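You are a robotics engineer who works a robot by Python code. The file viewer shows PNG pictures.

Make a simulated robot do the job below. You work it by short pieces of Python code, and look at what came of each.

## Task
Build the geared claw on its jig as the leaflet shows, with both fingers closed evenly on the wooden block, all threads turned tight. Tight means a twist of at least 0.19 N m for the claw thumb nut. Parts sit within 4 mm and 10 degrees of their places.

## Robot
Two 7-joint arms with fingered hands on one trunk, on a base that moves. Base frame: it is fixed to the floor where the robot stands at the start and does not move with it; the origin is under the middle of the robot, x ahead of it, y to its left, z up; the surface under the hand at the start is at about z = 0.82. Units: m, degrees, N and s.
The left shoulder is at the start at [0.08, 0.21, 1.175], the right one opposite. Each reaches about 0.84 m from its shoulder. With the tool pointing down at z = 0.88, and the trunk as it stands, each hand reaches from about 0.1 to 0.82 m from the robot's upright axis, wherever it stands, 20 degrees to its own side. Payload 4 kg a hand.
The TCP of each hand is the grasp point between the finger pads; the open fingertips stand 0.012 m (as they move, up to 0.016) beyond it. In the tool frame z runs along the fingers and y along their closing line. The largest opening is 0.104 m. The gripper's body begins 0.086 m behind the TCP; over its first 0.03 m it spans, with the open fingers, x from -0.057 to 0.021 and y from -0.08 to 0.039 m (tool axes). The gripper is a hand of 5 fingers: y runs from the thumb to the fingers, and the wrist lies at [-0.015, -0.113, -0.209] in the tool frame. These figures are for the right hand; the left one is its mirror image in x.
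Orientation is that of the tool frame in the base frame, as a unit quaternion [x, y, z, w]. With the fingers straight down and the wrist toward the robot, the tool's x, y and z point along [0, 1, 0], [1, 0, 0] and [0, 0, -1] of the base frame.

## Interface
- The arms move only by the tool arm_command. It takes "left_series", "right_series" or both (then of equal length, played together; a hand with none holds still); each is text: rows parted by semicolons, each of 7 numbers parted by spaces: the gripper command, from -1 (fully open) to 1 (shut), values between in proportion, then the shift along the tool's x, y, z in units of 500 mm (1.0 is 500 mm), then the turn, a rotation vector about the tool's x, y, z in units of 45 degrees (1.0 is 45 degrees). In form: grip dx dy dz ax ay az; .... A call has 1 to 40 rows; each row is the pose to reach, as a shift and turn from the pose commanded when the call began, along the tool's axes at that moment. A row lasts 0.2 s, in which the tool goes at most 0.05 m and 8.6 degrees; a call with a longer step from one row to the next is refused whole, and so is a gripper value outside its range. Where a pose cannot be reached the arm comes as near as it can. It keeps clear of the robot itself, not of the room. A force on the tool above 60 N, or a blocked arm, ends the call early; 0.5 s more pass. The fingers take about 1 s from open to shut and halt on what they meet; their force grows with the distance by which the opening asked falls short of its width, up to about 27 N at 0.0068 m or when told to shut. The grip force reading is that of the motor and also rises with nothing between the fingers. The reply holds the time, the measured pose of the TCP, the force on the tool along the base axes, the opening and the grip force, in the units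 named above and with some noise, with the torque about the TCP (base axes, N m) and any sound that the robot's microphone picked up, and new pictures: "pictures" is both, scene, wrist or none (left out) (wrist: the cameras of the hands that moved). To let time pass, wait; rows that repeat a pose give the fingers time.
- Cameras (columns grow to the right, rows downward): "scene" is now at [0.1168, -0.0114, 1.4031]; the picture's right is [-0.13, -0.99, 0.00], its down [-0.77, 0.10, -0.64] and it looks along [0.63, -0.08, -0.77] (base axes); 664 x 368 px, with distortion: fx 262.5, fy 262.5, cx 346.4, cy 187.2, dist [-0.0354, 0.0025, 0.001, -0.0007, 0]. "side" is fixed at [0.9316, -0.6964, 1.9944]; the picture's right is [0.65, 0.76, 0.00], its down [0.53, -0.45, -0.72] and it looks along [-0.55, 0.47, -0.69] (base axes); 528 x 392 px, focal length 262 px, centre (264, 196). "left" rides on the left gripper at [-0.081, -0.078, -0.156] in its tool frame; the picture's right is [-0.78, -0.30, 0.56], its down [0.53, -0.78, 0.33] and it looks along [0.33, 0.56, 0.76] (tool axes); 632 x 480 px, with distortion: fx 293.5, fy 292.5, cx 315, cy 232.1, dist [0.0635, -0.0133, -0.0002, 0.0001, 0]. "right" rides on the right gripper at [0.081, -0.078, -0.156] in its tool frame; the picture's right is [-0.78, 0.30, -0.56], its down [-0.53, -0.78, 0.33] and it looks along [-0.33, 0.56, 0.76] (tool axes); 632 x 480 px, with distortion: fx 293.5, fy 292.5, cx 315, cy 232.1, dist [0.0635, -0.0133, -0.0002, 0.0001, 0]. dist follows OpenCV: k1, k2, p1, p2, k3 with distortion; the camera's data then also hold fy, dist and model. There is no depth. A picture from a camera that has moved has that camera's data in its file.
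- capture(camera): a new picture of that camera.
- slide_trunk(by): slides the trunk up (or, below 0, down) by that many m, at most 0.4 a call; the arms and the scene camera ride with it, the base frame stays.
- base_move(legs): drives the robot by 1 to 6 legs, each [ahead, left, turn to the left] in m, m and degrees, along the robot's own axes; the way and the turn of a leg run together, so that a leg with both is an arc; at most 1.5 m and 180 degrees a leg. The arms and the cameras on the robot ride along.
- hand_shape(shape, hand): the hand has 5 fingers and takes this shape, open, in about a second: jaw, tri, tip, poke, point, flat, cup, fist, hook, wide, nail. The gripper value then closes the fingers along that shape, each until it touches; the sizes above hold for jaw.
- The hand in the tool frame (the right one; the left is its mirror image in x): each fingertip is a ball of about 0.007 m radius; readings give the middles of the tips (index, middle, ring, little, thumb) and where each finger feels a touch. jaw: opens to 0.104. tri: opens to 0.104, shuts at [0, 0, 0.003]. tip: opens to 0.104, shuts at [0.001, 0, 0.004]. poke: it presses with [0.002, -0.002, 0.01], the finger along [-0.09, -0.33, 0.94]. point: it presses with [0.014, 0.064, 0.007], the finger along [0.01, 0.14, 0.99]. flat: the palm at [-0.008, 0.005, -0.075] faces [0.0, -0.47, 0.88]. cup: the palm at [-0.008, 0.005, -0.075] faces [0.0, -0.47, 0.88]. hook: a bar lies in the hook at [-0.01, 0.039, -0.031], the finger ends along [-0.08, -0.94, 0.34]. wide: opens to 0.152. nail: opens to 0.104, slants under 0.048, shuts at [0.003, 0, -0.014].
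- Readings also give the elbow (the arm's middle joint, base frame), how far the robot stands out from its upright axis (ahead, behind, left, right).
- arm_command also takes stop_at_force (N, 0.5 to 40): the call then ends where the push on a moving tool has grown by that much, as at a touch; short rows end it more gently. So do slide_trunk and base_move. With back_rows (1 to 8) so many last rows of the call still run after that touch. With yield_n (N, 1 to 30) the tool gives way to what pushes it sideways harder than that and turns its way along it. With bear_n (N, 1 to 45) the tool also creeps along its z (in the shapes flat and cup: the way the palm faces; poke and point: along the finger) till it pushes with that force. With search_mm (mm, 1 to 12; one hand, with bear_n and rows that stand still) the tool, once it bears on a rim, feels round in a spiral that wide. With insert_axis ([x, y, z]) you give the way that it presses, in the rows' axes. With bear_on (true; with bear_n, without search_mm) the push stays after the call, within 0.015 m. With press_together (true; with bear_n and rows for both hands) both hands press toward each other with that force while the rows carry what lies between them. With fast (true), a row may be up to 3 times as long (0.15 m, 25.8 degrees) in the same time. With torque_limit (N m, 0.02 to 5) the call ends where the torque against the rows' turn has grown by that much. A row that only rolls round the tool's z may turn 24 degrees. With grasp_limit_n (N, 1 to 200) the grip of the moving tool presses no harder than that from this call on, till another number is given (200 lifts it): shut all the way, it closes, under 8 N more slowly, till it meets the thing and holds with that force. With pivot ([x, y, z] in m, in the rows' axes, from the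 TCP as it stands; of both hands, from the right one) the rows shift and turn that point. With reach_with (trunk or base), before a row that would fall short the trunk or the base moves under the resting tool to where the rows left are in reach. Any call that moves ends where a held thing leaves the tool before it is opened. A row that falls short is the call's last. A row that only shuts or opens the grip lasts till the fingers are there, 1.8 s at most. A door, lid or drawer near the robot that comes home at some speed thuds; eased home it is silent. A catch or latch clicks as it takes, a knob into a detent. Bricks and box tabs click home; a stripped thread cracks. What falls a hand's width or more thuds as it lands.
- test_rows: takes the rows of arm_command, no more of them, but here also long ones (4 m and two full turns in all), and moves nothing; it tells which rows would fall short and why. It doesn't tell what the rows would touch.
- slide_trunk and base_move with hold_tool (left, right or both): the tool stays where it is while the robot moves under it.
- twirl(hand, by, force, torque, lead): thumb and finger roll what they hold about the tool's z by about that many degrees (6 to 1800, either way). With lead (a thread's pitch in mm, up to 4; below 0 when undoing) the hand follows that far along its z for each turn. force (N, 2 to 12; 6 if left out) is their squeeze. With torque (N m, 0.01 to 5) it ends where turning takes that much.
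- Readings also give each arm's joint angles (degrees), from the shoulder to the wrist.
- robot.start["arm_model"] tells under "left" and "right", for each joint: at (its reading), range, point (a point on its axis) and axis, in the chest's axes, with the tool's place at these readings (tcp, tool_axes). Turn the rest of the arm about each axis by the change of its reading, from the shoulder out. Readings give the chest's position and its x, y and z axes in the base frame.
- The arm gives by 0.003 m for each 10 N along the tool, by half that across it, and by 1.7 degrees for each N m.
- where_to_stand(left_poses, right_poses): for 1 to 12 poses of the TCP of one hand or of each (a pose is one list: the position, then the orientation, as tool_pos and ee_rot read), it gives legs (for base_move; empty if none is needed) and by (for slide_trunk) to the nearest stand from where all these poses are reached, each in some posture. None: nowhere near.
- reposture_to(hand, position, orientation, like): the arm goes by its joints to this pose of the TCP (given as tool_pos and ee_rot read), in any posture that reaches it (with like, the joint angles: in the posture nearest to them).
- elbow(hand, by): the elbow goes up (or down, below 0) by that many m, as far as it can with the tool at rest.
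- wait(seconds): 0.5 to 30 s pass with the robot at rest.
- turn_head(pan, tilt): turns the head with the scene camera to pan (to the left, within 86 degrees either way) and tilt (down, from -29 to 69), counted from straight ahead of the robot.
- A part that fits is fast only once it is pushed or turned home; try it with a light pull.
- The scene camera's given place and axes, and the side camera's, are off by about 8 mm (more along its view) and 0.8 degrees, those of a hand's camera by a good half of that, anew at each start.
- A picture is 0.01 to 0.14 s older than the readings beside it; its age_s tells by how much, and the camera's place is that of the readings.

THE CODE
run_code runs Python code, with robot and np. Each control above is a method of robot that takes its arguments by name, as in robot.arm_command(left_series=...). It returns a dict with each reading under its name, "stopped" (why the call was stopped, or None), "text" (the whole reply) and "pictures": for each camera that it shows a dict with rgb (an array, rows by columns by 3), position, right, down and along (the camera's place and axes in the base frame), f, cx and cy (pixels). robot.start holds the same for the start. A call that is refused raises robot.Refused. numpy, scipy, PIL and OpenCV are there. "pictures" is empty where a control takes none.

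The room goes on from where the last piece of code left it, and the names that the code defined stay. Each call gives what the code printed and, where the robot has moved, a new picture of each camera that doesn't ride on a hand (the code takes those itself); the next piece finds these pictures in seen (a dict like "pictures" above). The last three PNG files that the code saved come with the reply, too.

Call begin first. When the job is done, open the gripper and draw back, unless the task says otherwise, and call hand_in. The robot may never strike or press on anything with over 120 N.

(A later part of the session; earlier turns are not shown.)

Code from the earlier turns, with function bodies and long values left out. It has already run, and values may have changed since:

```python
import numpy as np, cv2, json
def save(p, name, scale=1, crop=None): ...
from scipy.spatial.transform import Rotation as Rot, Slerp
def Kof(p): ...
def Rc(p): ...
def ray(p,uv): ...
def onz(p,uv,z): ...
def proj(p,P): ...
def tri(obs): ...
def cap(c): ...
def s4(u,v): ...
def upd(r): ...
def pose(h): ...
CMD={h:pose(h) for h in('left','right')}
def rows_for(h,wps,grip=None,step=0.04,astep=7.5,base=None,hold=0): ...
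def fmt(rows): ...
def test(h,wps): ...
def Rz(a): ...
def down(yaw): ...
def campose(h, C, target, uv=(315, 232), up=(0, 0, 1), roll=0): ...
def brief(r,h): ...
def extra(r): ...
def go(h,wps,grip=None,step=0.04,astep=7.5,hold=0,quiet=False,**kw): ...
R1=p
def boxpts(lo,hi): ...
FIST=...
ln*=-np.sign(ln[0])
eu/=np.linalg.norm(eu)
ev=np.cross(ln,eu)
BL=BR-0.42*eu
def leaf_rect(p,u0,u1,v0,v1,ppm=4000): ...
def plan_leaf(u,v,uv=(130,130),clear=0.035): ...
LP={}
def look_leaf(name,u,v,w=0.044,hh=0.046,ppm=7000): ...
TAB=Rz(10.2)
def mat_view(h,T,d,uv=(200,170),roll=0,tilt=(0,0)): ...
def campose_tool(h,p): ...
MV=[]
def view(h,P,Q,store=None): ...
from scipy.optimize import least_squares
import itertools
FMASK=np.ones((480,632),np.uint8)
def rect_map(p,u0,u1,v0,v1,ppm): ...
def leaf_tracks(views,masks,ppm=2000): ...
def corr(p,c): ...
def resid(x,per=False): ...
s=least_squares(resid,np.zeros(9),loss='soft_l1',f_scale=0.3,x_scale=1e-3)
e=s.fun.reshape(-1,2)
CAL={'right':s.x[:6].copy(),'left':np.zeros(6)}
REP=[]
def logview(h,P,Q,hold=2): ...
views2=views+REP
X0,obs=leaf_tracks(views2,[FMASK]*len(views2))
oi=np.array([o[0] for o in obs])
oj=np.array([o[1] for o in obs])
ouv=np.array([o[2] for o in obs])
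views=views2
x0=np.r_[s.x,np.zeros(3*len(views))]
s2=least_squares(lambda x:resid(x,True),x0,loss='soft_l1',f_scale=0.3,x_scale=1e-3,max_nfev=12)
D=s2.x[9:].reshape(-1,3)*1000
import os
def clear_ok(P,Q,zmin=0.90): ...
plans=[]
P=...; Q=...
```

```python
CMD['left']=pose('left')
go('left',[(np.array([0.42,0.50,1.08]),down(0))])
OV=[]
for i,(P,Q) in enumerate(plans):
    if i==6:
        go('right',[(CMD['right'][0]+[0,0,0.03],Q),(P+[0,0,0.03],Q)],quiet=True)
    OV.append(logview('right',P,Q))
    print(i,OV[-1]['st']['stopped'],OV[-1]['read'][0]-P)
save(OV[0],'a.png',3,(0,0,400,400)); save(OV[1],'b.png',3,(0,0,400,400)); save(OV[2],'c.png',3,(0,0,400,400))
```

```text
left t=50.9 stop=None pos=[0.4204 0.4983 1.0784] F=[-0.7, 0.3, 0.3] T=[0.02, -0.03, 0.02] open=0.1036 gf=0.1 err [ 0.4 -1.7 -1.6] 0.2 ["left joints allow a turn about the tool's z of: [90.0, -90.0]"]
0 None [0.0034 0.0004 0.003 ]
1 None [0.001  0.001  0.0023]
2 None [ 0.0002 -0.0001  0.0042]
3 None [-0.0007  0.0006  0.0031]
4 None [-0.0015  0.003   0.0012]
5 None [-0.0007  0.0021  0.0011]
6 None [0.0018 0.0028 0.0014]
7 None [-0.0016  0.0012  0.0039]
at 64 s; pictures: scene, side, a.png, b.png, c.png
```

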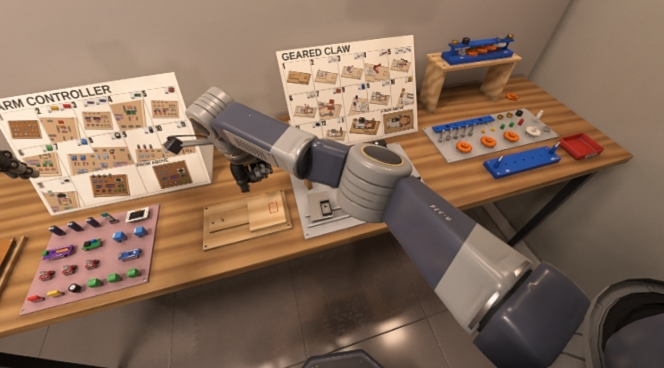

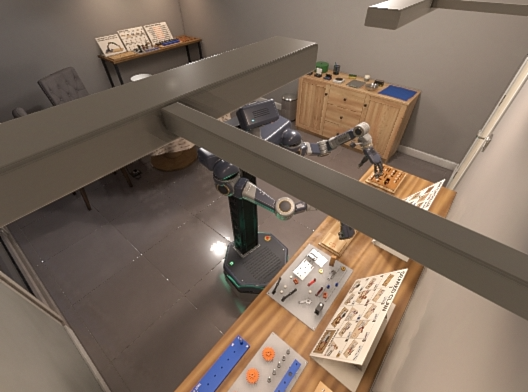

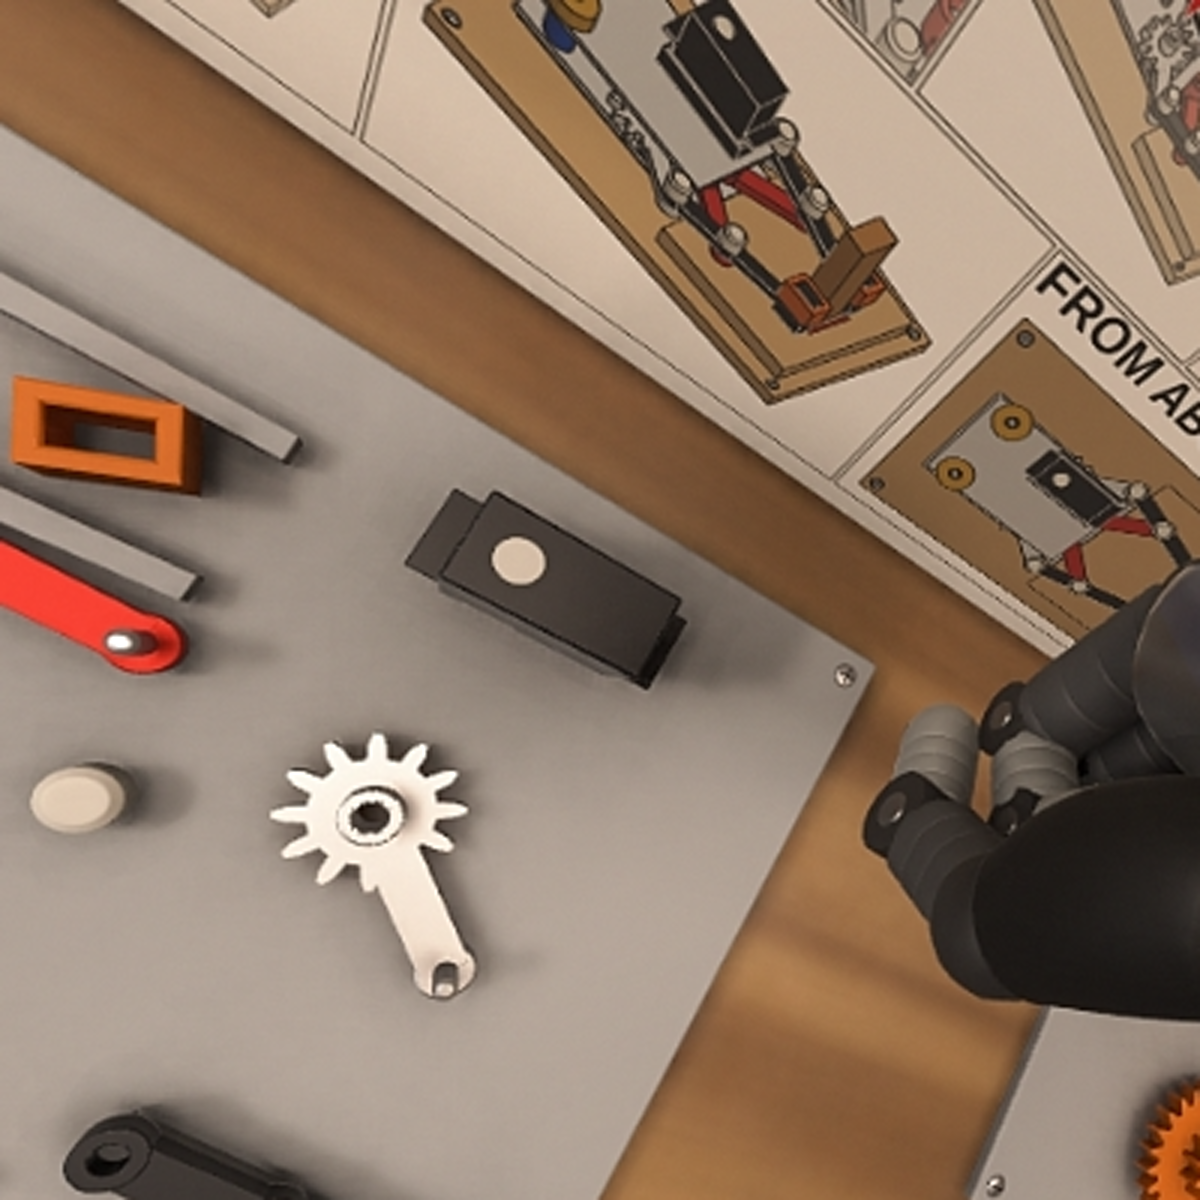

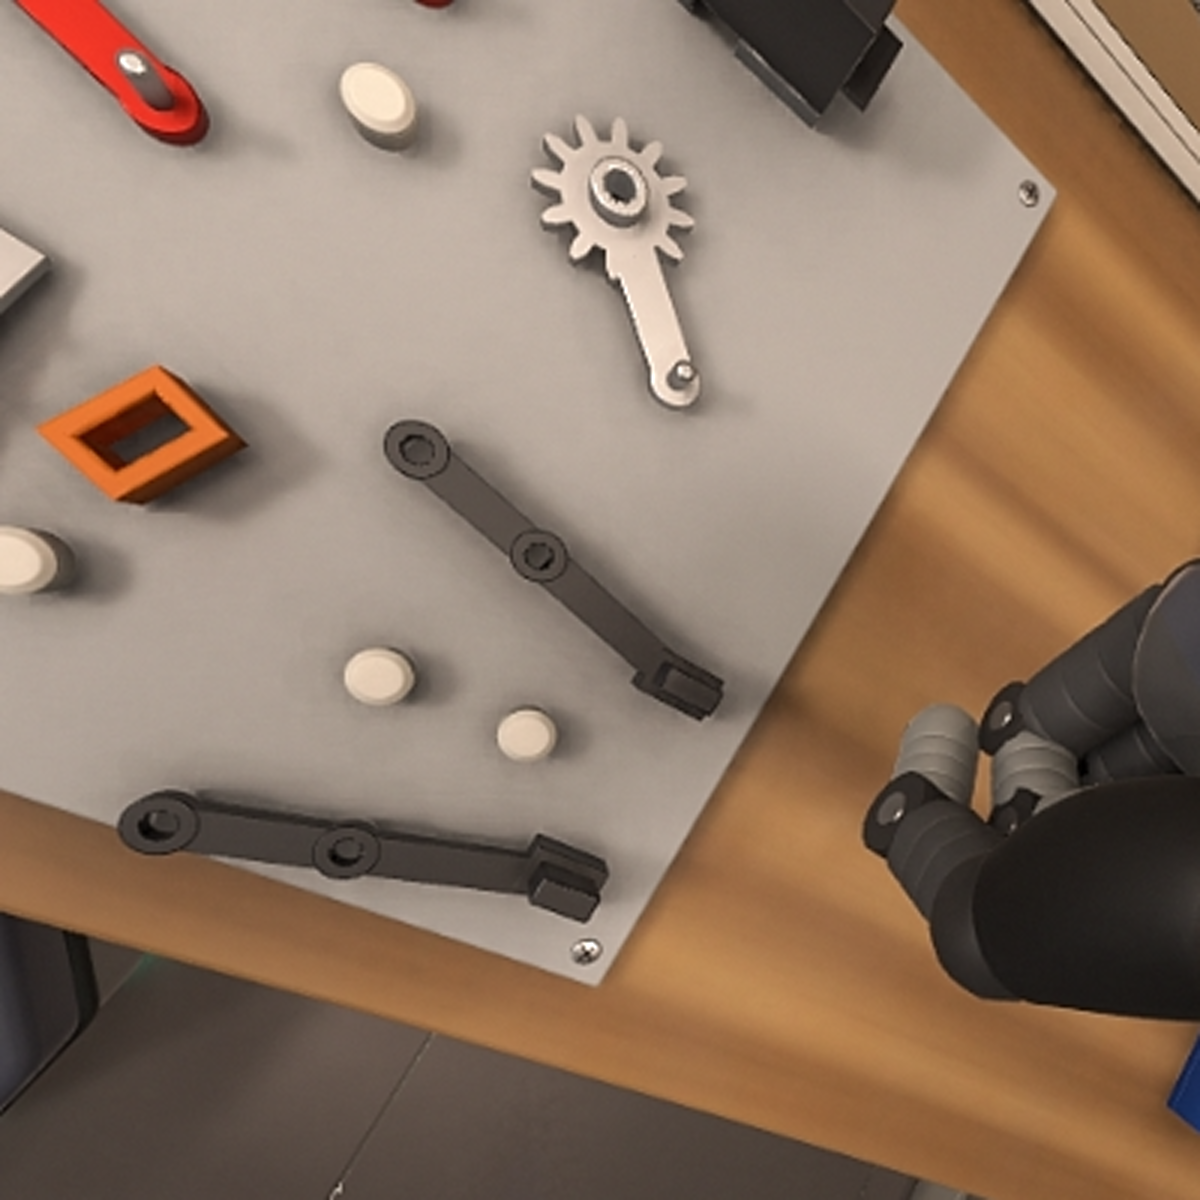

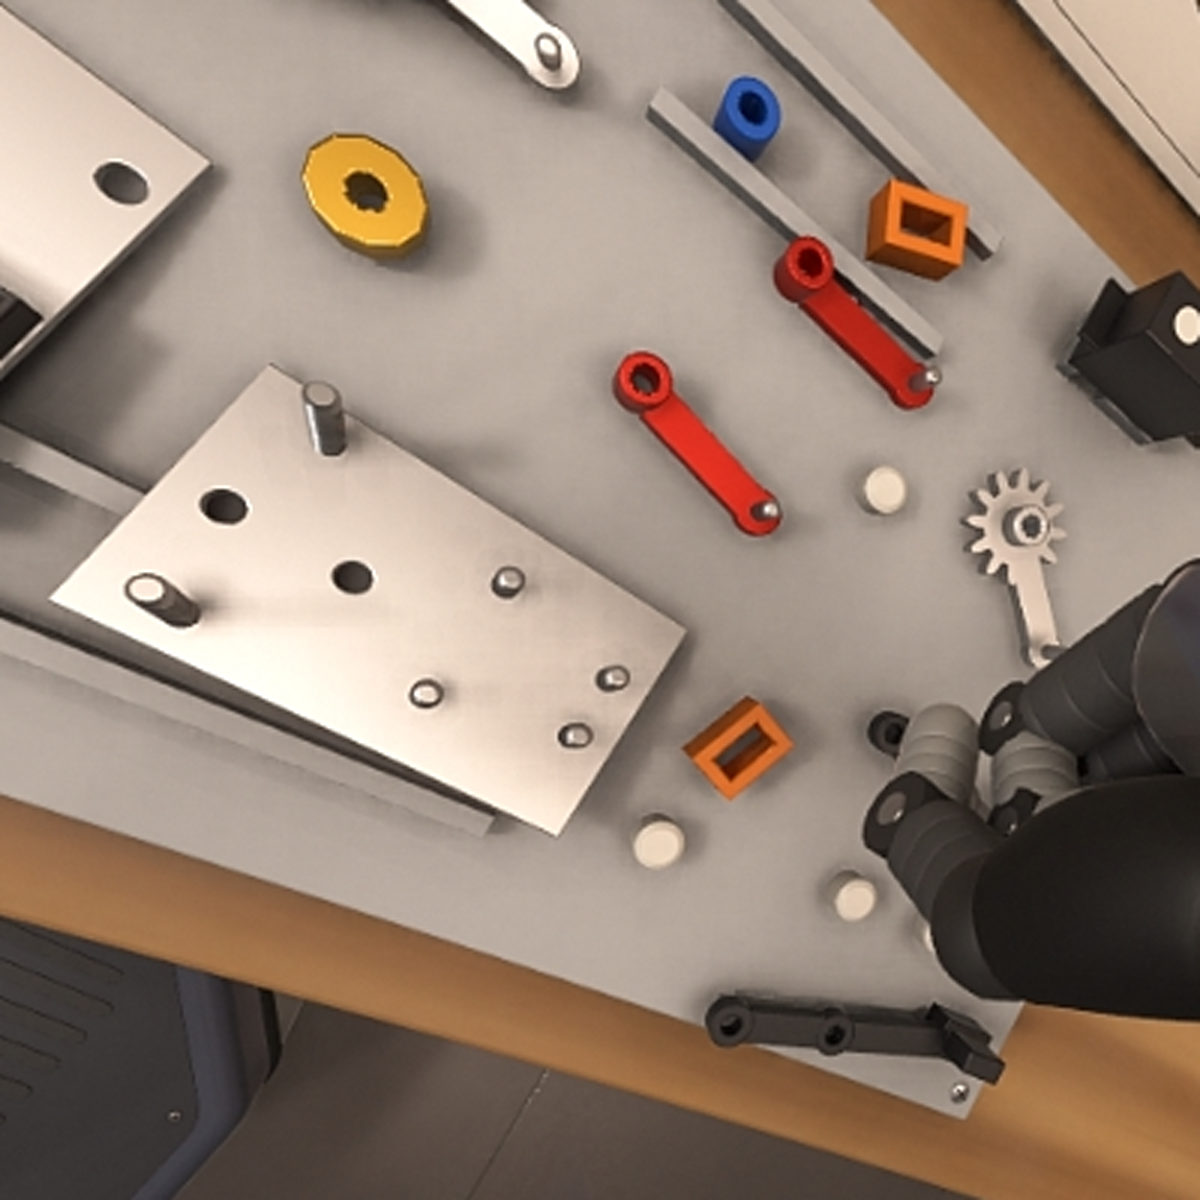

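```python
save(OV[3],'a.png',3,(0,0,400,400)); save(OV[4],'b.png',3,(0,0,400,400)); save(OV[5],'c.png',3,(0,0,400,400))
```

```text
at 64 s; pictures: a.png, b.png, c.png
```

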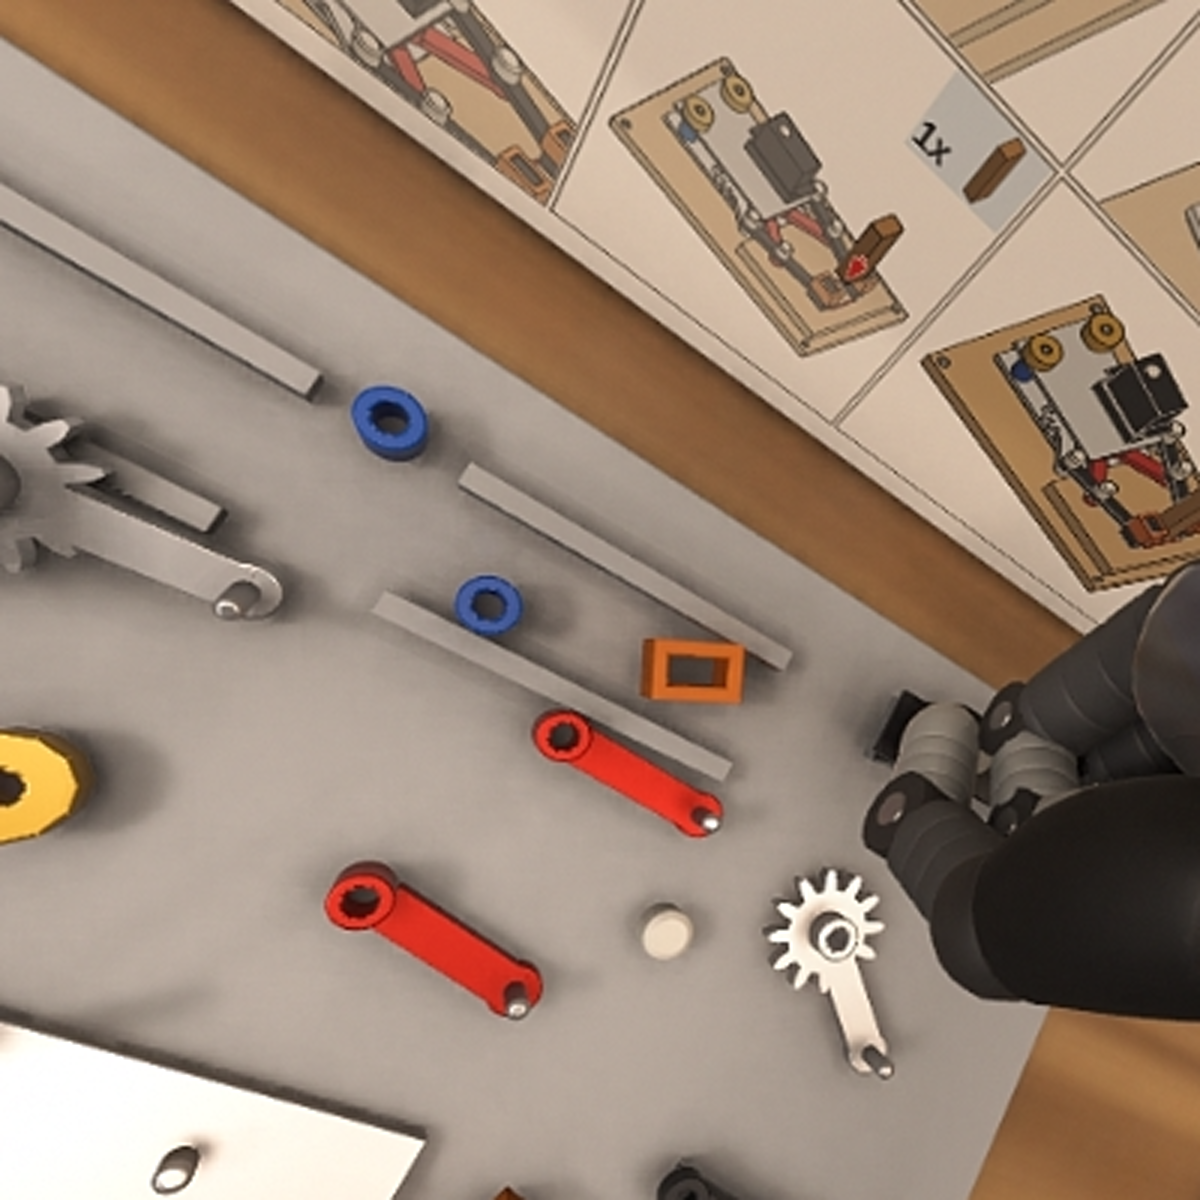

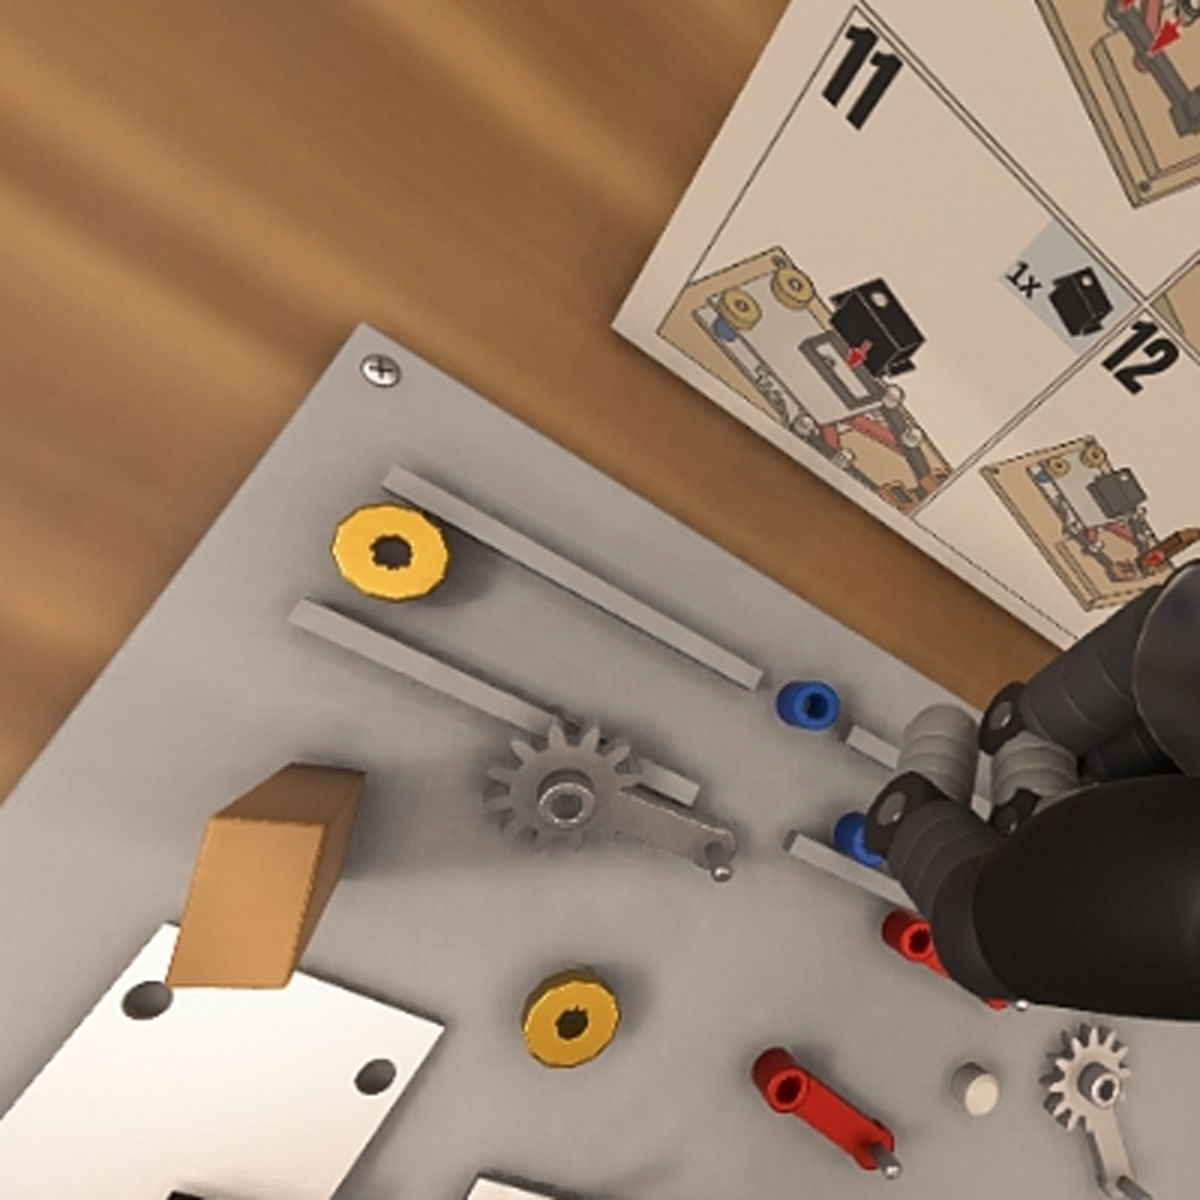

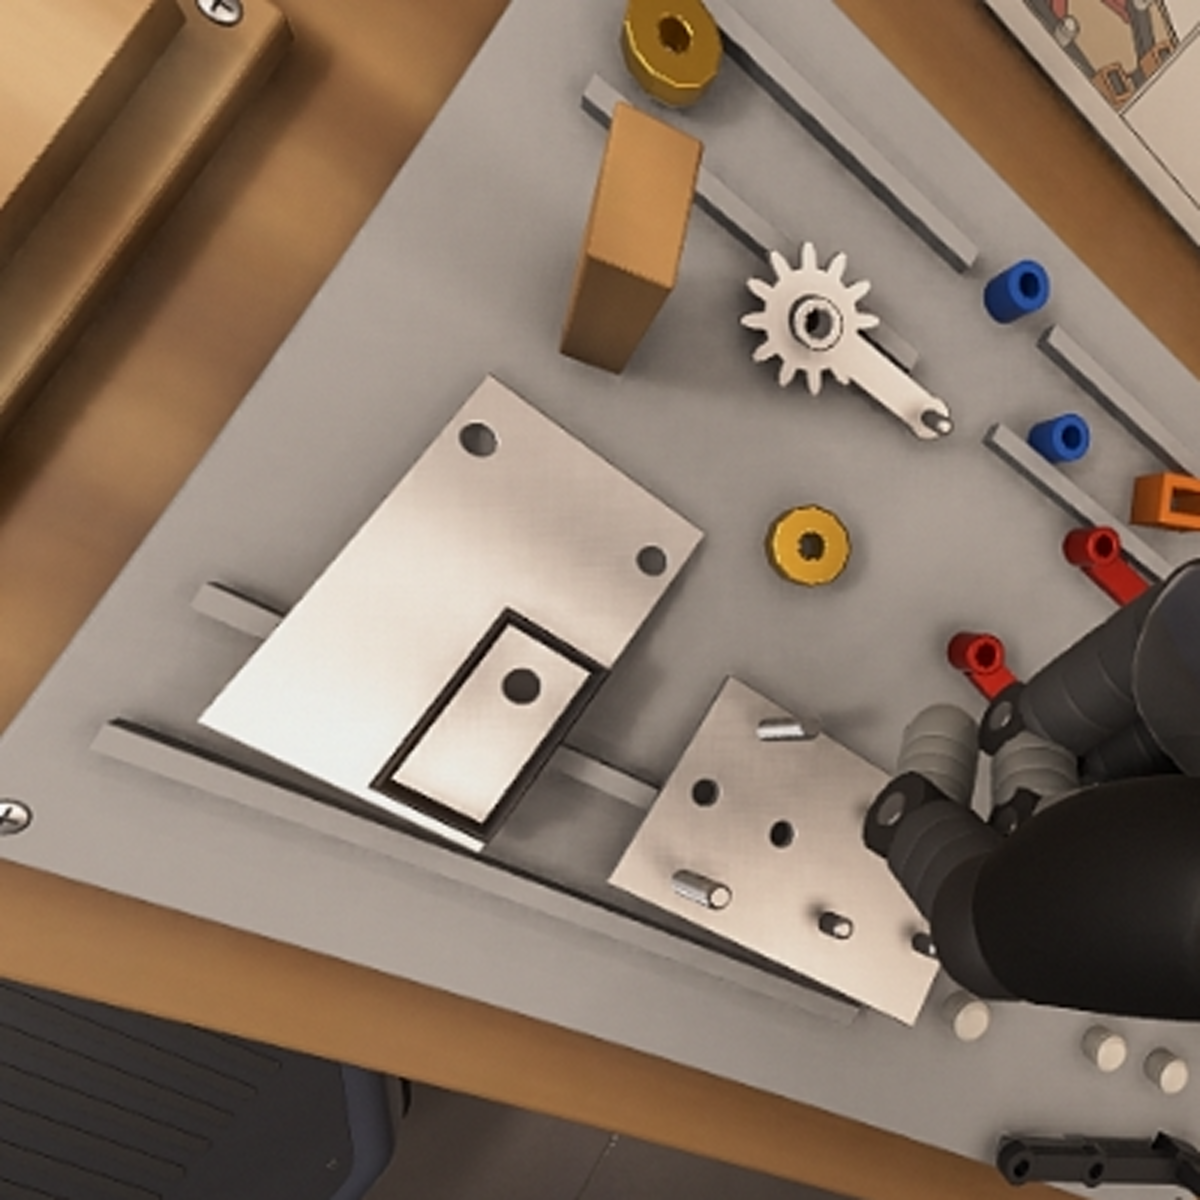

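```python
save(OV[6],'a.png',3,(0,0,400,400)); save(OV[7],'b.png',3,(0,0,400,400))
```

```text
at 64 s; pictures: a.png, b.png
```

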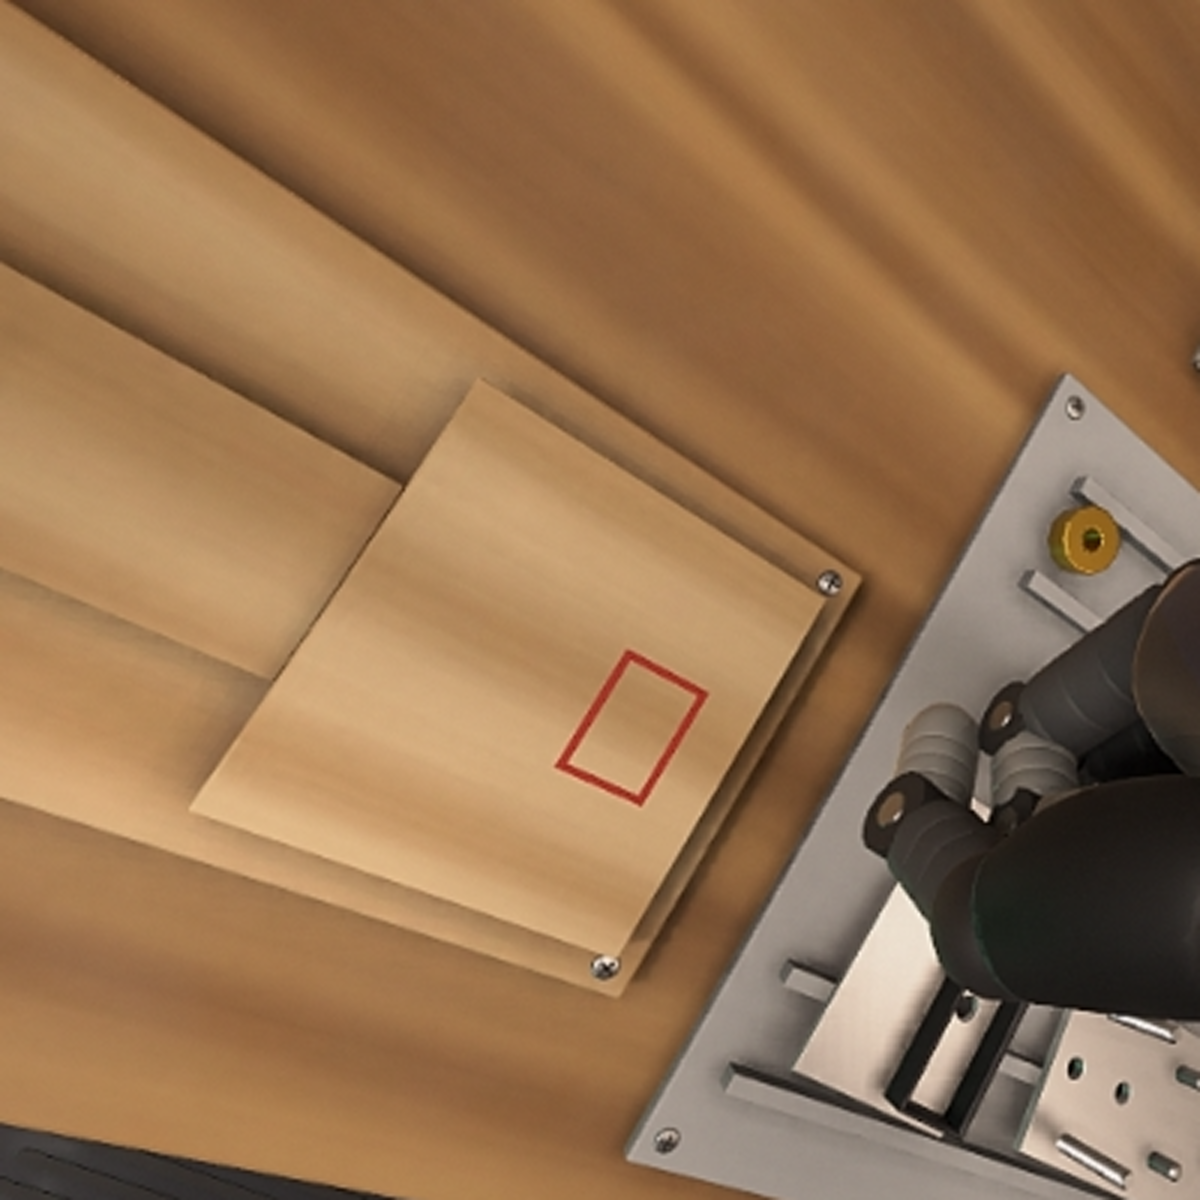

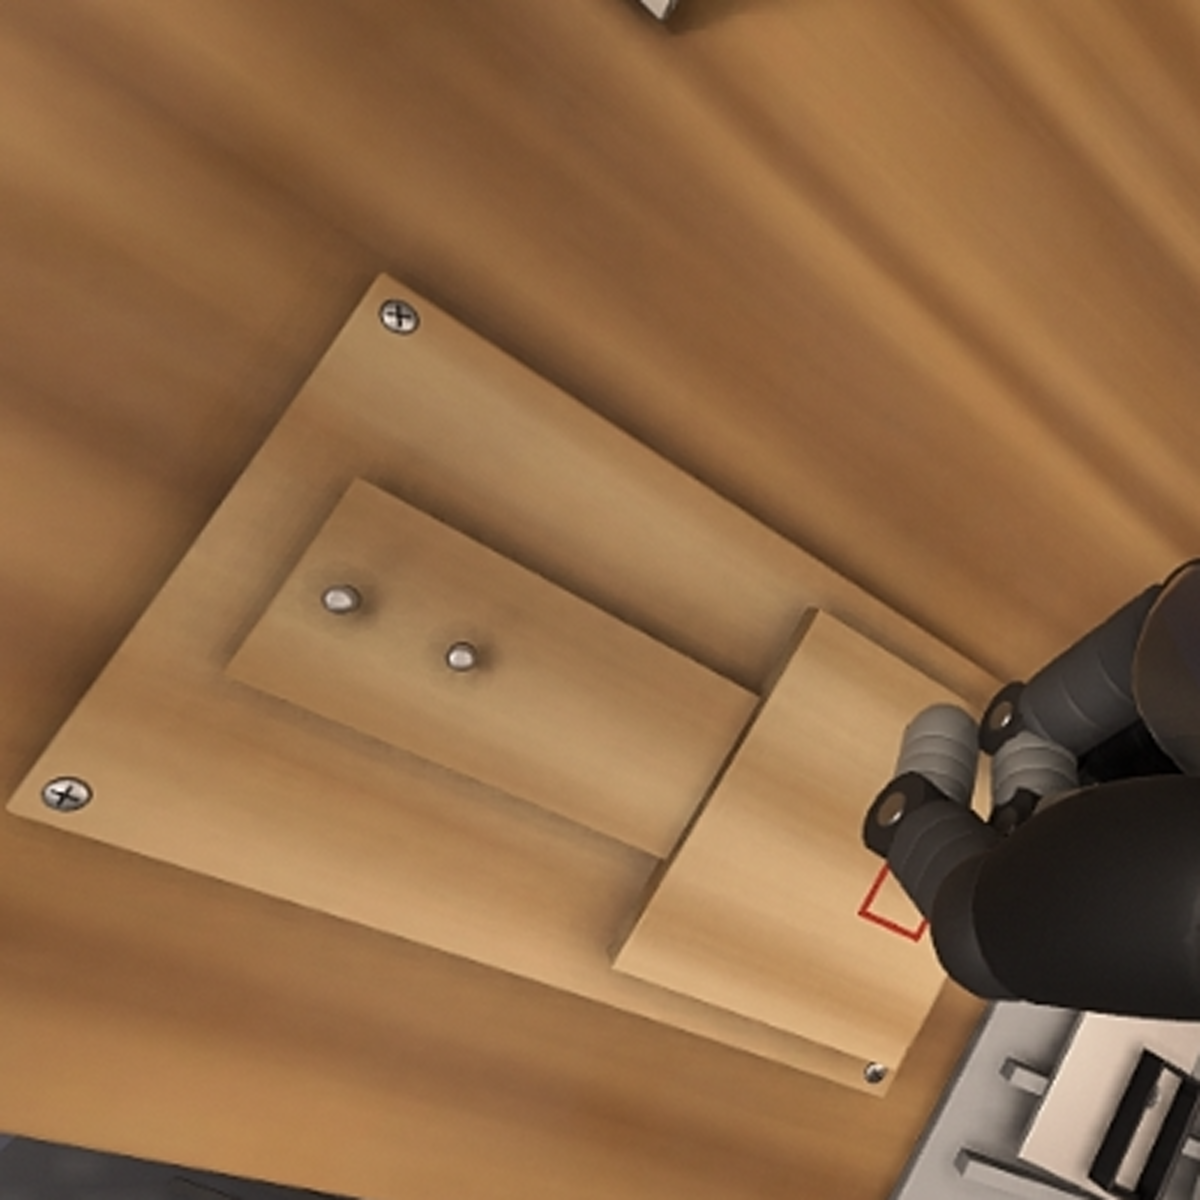

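```python
LAB=[
dict(mFR=(845,675),sv_dot=(518,561),sv_a=(497,491),sv_b=(683,598),sv_c=(635,680),sv_d=(440,582),g2h=(370,816),g2p=(444,988),capA=(78,798),l2p=(120,643),pB0=(14,376),pB1=(186,405),pB2=(182,484),pB3=(12,462),f1a=(107,1160)),
dict(mFR=(1029,193),mNR=(586,951),g2h=(618,186),g2p=(684,373),capA=(377,97),l1p=(132,63),pA0=(161,366),pA1=(226,430),pA2=(117,500),pA3=(37,430),f1a=(417,449),f1b=(539,555),capC=(378,676),capD=(526,735),capB=(20,561),f2a=(157,823),f2b=(346,852),bp1=(50,259)),
dict(mNR=(959,1091),g1p=(547,45),nut1=(365,190),tph1=(121,182),tp1=(212,162),sp2=(751,105),pB0=(893,180),pB1=(968,205),pB2=(960,265),pB3=(884,240),l2h=(808,262),l2p=(933,376),l1h=(644,379),l1p=(770,511),capA=(885,489),g2h=(1031,526),sv_dot=(1188,325),
 bp0=(272,364),bp1=(686,628),bp2=(556,836),bp3=(50,598),bph0=(224,506),bph1=(352,577),post0=(320,394),post1=(146,588),gp0=(509,580),gp1=(426,692),lp0=(615,677),lp1=(577,735),pA0=(752,698),pA1=(794,742),pA2=(731,799),pA3=(691,755),capB=(659,844),capC=(854,899),f2a=(729,1023),f2b=(834,1033)),
dict(sp1=(389,420),sp2=(488,605),g1p=(228,608),pB0=(655,639),pB1=(744,642),pB2=(741,703),pB3=(651,699),l2h=(563,735),l2p=(711,823),l1h=(359,900),l1p=(517,1008),capA=(666,934),g2h=(837,938),g2p=(886,1070),bp1=(426,1140),gp0=(172,1175)),
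dict(mFL=(380,370),nut2=(391,551),sp1=(815,705),g1h=(565,803),g1p=(720,872),bk0=(210,819),bk1=(323,824),bk2=(290,987),bk3=(167,985),tph0=(147,1000),tph1=(375,1077),tp1=(445,1026),nut1=(571,1022),l1h=(787,1090),l1p=(892,1169),capA=(982,1095),g2h=(1105,1089)),
dict(jFR=(219,5),mNL=(10,817),nut2=(673,33),bk0=(619,102),bk1=(703,143),bk2=(672,288),bk3=(585,253),g1h=(817,321),g1p=(944,426),sp1=(1028,283),sp2=(1071,435),nut1=(811,545),tp0=(490,375),tp1=(705,535),tp2=(481,851),tp3=(198,720),tph0=(478,439),tph1=(651,561),tph2=(521,686),
 bp0=(729,676),bp3=(608,881),bp2=(913,1026),bph0=(705,792),bph1=(781,833),post1=(719,895),gp1=(843,928),l2h=(1103,545),l1h=(985,653),capB=(970,1020),capC=(1110,1050),capD=(1172,1074),f2a=(1021,1166),f2b=(1095,1169)),
dict(jFR=(829,582),jNR=(605,967),pl0=(481,378),pl1=(826,598),pl2=(620,957),pl3=(190,806),rr0=(627,649),rr1=(710,692),rr2=(642,806),rr3=(555,767),mFL=(1075,407),mNL=(666,1140),nut2=(1093,539),tp3=(794,1071),bph0=(1075,1068),bph1=(1122,1092)),
dict(jFL=(399,317),jNL=(66,793),jNR=(874,1073),jp0=(338,599),jp1=(460,657),pl0=(818,609),pl3=(614,967),rr3=(858,914),rr2=(918,941))]
OBS=[(OV[i],{k:(np.array(v)+0.5)/3-0.5 for k,v in d.items()}) for i,d in enumerate(LAB)]
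M0=dict(mNR=(389,846),tp1=(304,248),tp0=(236,121),tph0=(210,140),tph1=(266,241),tph2=(147,250),bp0=(276,320),bp1=(386,502),bp2=(260,569),bp3=(121,365),bph0=(216,362),bph1=(249,412),nut1=(357,281),nut2=(409,51),g1h=(414,185),l1h=(430,390),l2h=(528,377),capA=(517,482),capB=(306,600),capC=(391,684),capD=(428,729),f1a=(459,601),f1b=(477,656),f2a=(281,719),f2b=(334,760),post0=(284,342),post1=(163,382))
M2=dict(mFR=(741,242),mFL=(5,138),tp0=(73,421),tp1=(231,432),tp2=(201,636),tp3=(31,641),tph0=(86,452),tph1=(211,459),tph2=(177,550),bp0=(290,492),bp1=(500,497),bp2=(497,609),bp3=(275,618),bph0=(306,553),bph1=(364,552),nut1=(285,408),g1h=(208,298),g2h=(623,358),sv_dot=(632,231),l1h=(421,408),l2h=(456,317),capA=(546,386),capB=(540,591),lp0=(480,535),lp1=(479,567),gp0=(418,520),gp1=(414,582))
OBS+=[(MV[0],{k:(np.array(v)+0.5)/2-0.5 for k,v in M0.items()}),(MV[2],{k:(np.array(v)+0.5)/2-0.5 for k,v in M2.items()})]
def shifted(q,d):
    q=dict(q); q['position']=np.array(q['position'])+d[:3]
    if len(d)>3: q['right'],q['down'],q['along']=(Rot.from_rotvec(d[3:6]).as_matrix()@Rc(q)).T
    return q
def BA(OBS,hands=None,fixed={},freecal=(),sp=0.0007,sr=0.001,spx=0.35):
    hands=hands or ['right']*len(OBS)
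    names=[n for n in sorted({k for _,d in OBS for k in d}) if n not in fixed and sum(n in d for _,d in OBS)>=2]
    X0=np.array([tri([(corr(p,CAL[h]),d[n]) for (p,d),h in zip(OBS,hands) if n in d])[0] for n in names]).reshape(-1,3)
    nv=len(OBS); nc=6*len(freecal)
    def cams(x):
        C=dict(CAL)
        for i,h in enumerate(freecal): C[h]=CAL[h]+x[6*i:6*i+6]
        return [shifted(corr(p,C[h]),x[nc+6*j:nc+6*j+6]) for j,((p,d),h) in enumerate(zip(OBS,hands))],C
    def f(x):
        qs,_=cams(x); X=dict(fixed); X.update(zip(names,x[nc+6*nv:].reshape(-1,3)))
        e=[]
        for q,(p,d) in zip(qs,OBS):
            ks=[k for k in d if k in X]
            e.append(((proj(q,np.array([X[k] for k in ks]))-np.array([d[k] for k in ks]))/spx).ravel())
        D=x[nc:nc+6*nv].reshape(-1,6)
        return np.concatenate(e+[(D[:,:3]/sp).ravel(),(D[:,3:]/sr).ravel(),x[:nc]/np.tile([.003]*3+[.006]*3,len(freecal))])
    s=least_squares(f,np.r_[np.zeros(nc+6*nv),X0.ravel()],loss='soft_l1',f_scale=1.5,x_scale=1e-3,max_nfev=30)
    qs,C=cams(s.x); X=dict(fixed); X.update(zip(names,s.x[nc+6*nv:].reshape(-1,3)))
    for j,(q,(p,d)) in enumerate(zip(qs,OBS)):
        er={k:np.linalg.norm(proj(q,X[k])-d[k]) for k in d if k in X}
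        print(j,np.round(s.x[nc+6*j:nc+6*j+3]*1000,1),np.round(np.degrees(s.x[nc+6*j+3:nc+6*j+6]),2),'med',round(np.median(list(er.values())),2),{k:round(float(v),1) for k,v in er.items() if v>1})
    return X,qs,C
X,OQ,C=BA(OBS)
for k,v in X.items(): print(k,np.round(v*1000,1))
```

```text
0 [-0.3 -0.4  0.2] [-0.01  0.01 -0.02] med 0.17 {}
1 [0.2 0.2 1. ] [0.01 0.   0.01] med 0.18 {}
2 [ 0.2  0.4 -0.5] [-0.01  0.01  0.06] med 0.27 {}
3 [-0.  -0.1 -0.2] [ 0.01 -0.02 -0.01] med 0.31 {}
4 [-0.1  0.1 -0.5] [-0.    0.   -0.04] med 0.35 {}
5 [-0.1  0.4 -0.4] [ 0.04  0.02 -0.04] med 0.19 {}
6 [ 0.6 -0.2 -0.7] [-0.01 -0.02  0.01] med 0.16 {}
7 [-0.  -0.   0.5] [-0.01 -0.   -0.02] med 0.21 {}
8 [ 0.2 -1.   0.3] [-0.01 -0.02  0.02] med 0.37 {}
9 [-0.6  0.4  0.4] [-0.    0.01  0.06] med 0.39 {'g1h': 1.4}
bk0 [602.7  37.4 899.6]
bk1 [609.   26.2 898.9]
bk2 [587.9  14.8 899.1]
bk3 [581.6  26.9 898.5]
bp0 [548.  -51.2 827.5]
bp1 [ 559.6 -148.1  828.4]
bp2 [ 502.2 -154.7  841.5]
bp3 [490.7 -57.9 840.3]
bph0 [520.3 -64.2 834.2]
bph1 [523.2 -88.  834.1]
capA [ 623.6 -162.8  833.7]
capB [ 512.1 -178.   831.2]
capC [ 529.8 -233.3  832.9]
capD [ 536.8 -264.2  832.5]
f1a [ 573.2 -209.1  837.3]
f1b [ 571.4 -239.7  837.4]
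f2a [ 484.7 -223.6  836.7]
f2b [ 496.5 -252.6  836.5]
g1h [627.4  -8.6 842.4]
g1p [633.6 -48.4 843.8]
g2h [ 646.5 -201.7  838.4]
g2p [ 625.2 -236.   842.2]
gp0 [ 542.3 -109.8  841.1]
gp1 [ 513.5 -113.2  848.2]
jFR [586.5 103.8 827.4]
jNR [471.5  84.  827.9]
l1h [ 598.1 -101.8  838.3]
l1p [ 595.1 -141.6  842.8]
l2h [ 648.9 -110.8  837.8]
l2p [ 651.8 -151.   843.2]
lp0 [ 539.2 -139.8  846.6]
lp1 [ 523.8 -141.8  848.3]
mFL [681.6  78.3 823.4]
mFR [ 740.9 -270.8  824.7]
mNL [439.9  36.6 822.9]
mNR [ 500.3 -311.7  825.6]
nut1 [586.8 -43.6 836.1]
nut2 [650.3  51.6 836.5]
pA0 [ 556.  -171.3  834.6]
pA1 [ 553.7 -186.1  840.4]
pA2 [ 532.  -182.8  839.8]
pA3 [ 534.6 -167.8  838.4]
pB0 [ 679.8 -112.2  840.4]
pB1 [ 693.1 -129.8  839.5]
pB2 [ 680.6 -138.5  839.6]
pB3 [ 667.8 -120.5  839.5]
pl0 [564.6 192.5 838.3]
pl3 [463.8 175.2 842. ]
post0 [548.2 -68.8 870.8]
post1 [505.8 -71.6 868.1]
rr2 [510.7 107.1 840.2]
rr3 [507.  128.7 840.7]
sp1 [682.  -42.9 839.2]
sp2 [662.9 -80.1 839.9]
sv_dot [ 704.1 -188.7  869.1]
tp0 [566.6  33.  828.7]
tp1 [572.  -23.  827.7]
tp2 [481.3 -31.4 838.5]
tp3 [475.5  25.1 836.9]
tph0 [553.9  26.2 829.2]
tph1 [557.8 -17.7 829.3]
tph2 [515.6 -14.4 833.5]
at 64 s; pictures: none, as the robot has not moved
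```

```python
def gridbox(lo,hi,n=4):
    return np.array(list(itertools.product(*[np.linspace(a,b,n) for a,b in zip(lo,hi)])))
def handpts(h,shape='fist'):
    lo,hi={'fist':([-0.058,-0.052,-0.129],[0.028,0.041,-0.012]),'open':([-0.058,-0.068,-0.129],[0.024,0.074,0.011])}[shape]
    Pn=np.vstack([gridbox(lo,hi),gridbox([0.055,-0.105,-0.185],[0.105,-0.055,-0.135],2),gridbox([-0.06,-0.16,-0.25],[0.03,-0.07,-0.17],3),gridbox([-0.06,-0.10,-0.18],[0.03,0.0,-0.12],3)])
    if h=='left': Pn=Pn*[-1,1,1]
    return Pn
BLOCK=[np.array([0.595,0.026]),0.90]
def clearance(h,P,Q,shape='fist',ztop=0.872):
    W=P+Q.apply(handpts(h,shape))
    c1=W[:,2].min()-ztop
    c2=((W-BL)@ln).min()
    dxy=np.maximum(np.linalg.norm(W[:,:2]-BLOCK[0],axis=1)-0.03,0); dz=np.maximum(W[:,2]-BLOCK[1],0)
    c3=np.hypot(dxy,dz).min()
    return min(c1,c2,c3)
def plan_view(h,T,az,el,dmin=0.18,clear=0.02,uvs=None,rolls=range(-90,91,15),ztop=0.872,ntest=6):
    T=np.array(T,float)
    dirn=np.array([np.cos(np.radians(el))*np.cos(np.radians(az)),np.cos(np.radians(el))*np.sin(np.radians(az)),np.sin(np.radians(el))])
    uvs=uvs or [(170,190),(170,300),(280,130)]
    c=[]
    for uv in uvs:
        if h=='left': uv=(630-uv[0],uv[1])
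        for roll in rolls:
            for d in np.arange(dmin,0.4,0.01):
                P,Q=campose(h,T+dirn*d,T,uv,roll=roll,up=(0,0,1) if el<80 else TAB.apply([1,0,0]))
                if clearance(h,P,Q,ztop=ztop)>clear:
                    c.append((d+0.0004*np.degrees((Q*CMD[h][1].inv()).magnitude()),d,uv,roll,P,Q)); break
    c.sort(key=lambda a:a[0])
    for a in c[:ntest]:
        try: t=test(h,[a[4:6]])
        except Exception as e: t=str(e)
        if t.startswith('every'): return a[1:]
    return None
def safe_move(h,P,Q,ztop=0.872,clear=0.012,shape='fist',hold=2):
    P0,Q0=CMD[h]
    sl=Slerp([0,1],Rot.concatenate([Q0,Q]))
    for up in (0,0.03,0.06,0.1):
        U=np.array([-0.3*up,0,up])
        if all(clearance(h,P0+(P-P0)*t+U,sl(t),shape,ztop)>clear for t in np.linspace(0.05,0.95,19)): break
    else: raise Exception('no safe path')
    wps=[(P,Q)] if up==0 else [(P0+U,Q0),(P+U,Q),(P,Q)]
    r=go(h,wps,hold=hold,quiet=True)
    ex=[e for e in extra(r) if 'joints allow' not in e]
    if ex: print(ex)
    return r
def shot(h):
    p=cap(h); p['read']=pose(h); p['cmd']=CMD[h]; p['hand']=h; return p
OB=[]
for T,az,el in [((0.525,0.2,0.835),190,45),((0.525,0.2,0.835),-100,50),((0.53,-0.06,0.83),190,35),((0.53,-0.23,0.83),190,35),((0.64,-0.13,0.83),190,38),((0.64,-0.0,0.83),200,42)]:
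    a=plan_view('right',T,az,el,dmin=0.2)
    print(T,az,el,a and a[:4])
    if a:
        safe_move('right',a[3],a[4]); OB.append(shot('right'))
save(OB[0],'a.png',3,(0,0,400,420)); save(OB[1],'b.png',3,(0,0,400,420)); save(OB[2],'c.png',3,(0,0,400,420))
```

```text
(0.525, 0.2, 0.835) 190 45 (np.float64(0.2), (170, 190), -90, array([0.567 , 0.1472, 0.9185]))
(0.525, 0.2, 0.835) -100 50 (np.float64(0.2), (170, 190), -75, array([0.6066, 0.2115, 0.9038]))
(0.53, -0.06, 0.83) 190 35 (np.float64(0.2), (170, 190), -90, array([ 0.5572, -0.1154,  0.9179]))
(0.53, -0.23, 0.83) 190 35 (np.float64(0.2), (170, 190), -90, array([ 0.5572, -0.2854,  0.9179]))
(0.64, -0.13, 0.83) 190 38 (np.float64(0.2), (170, 190), -90, array([ 0.6717, -0.1846,  0.9168]))
(0.64, -0.0, 0.83) 200 42 (np.float64(0.2), (170, 190), -90, array([ 0.6864, -0.0462,  0.9151]))
at 76 s; pictures: scene, side, a.png, b.png, c.png
```

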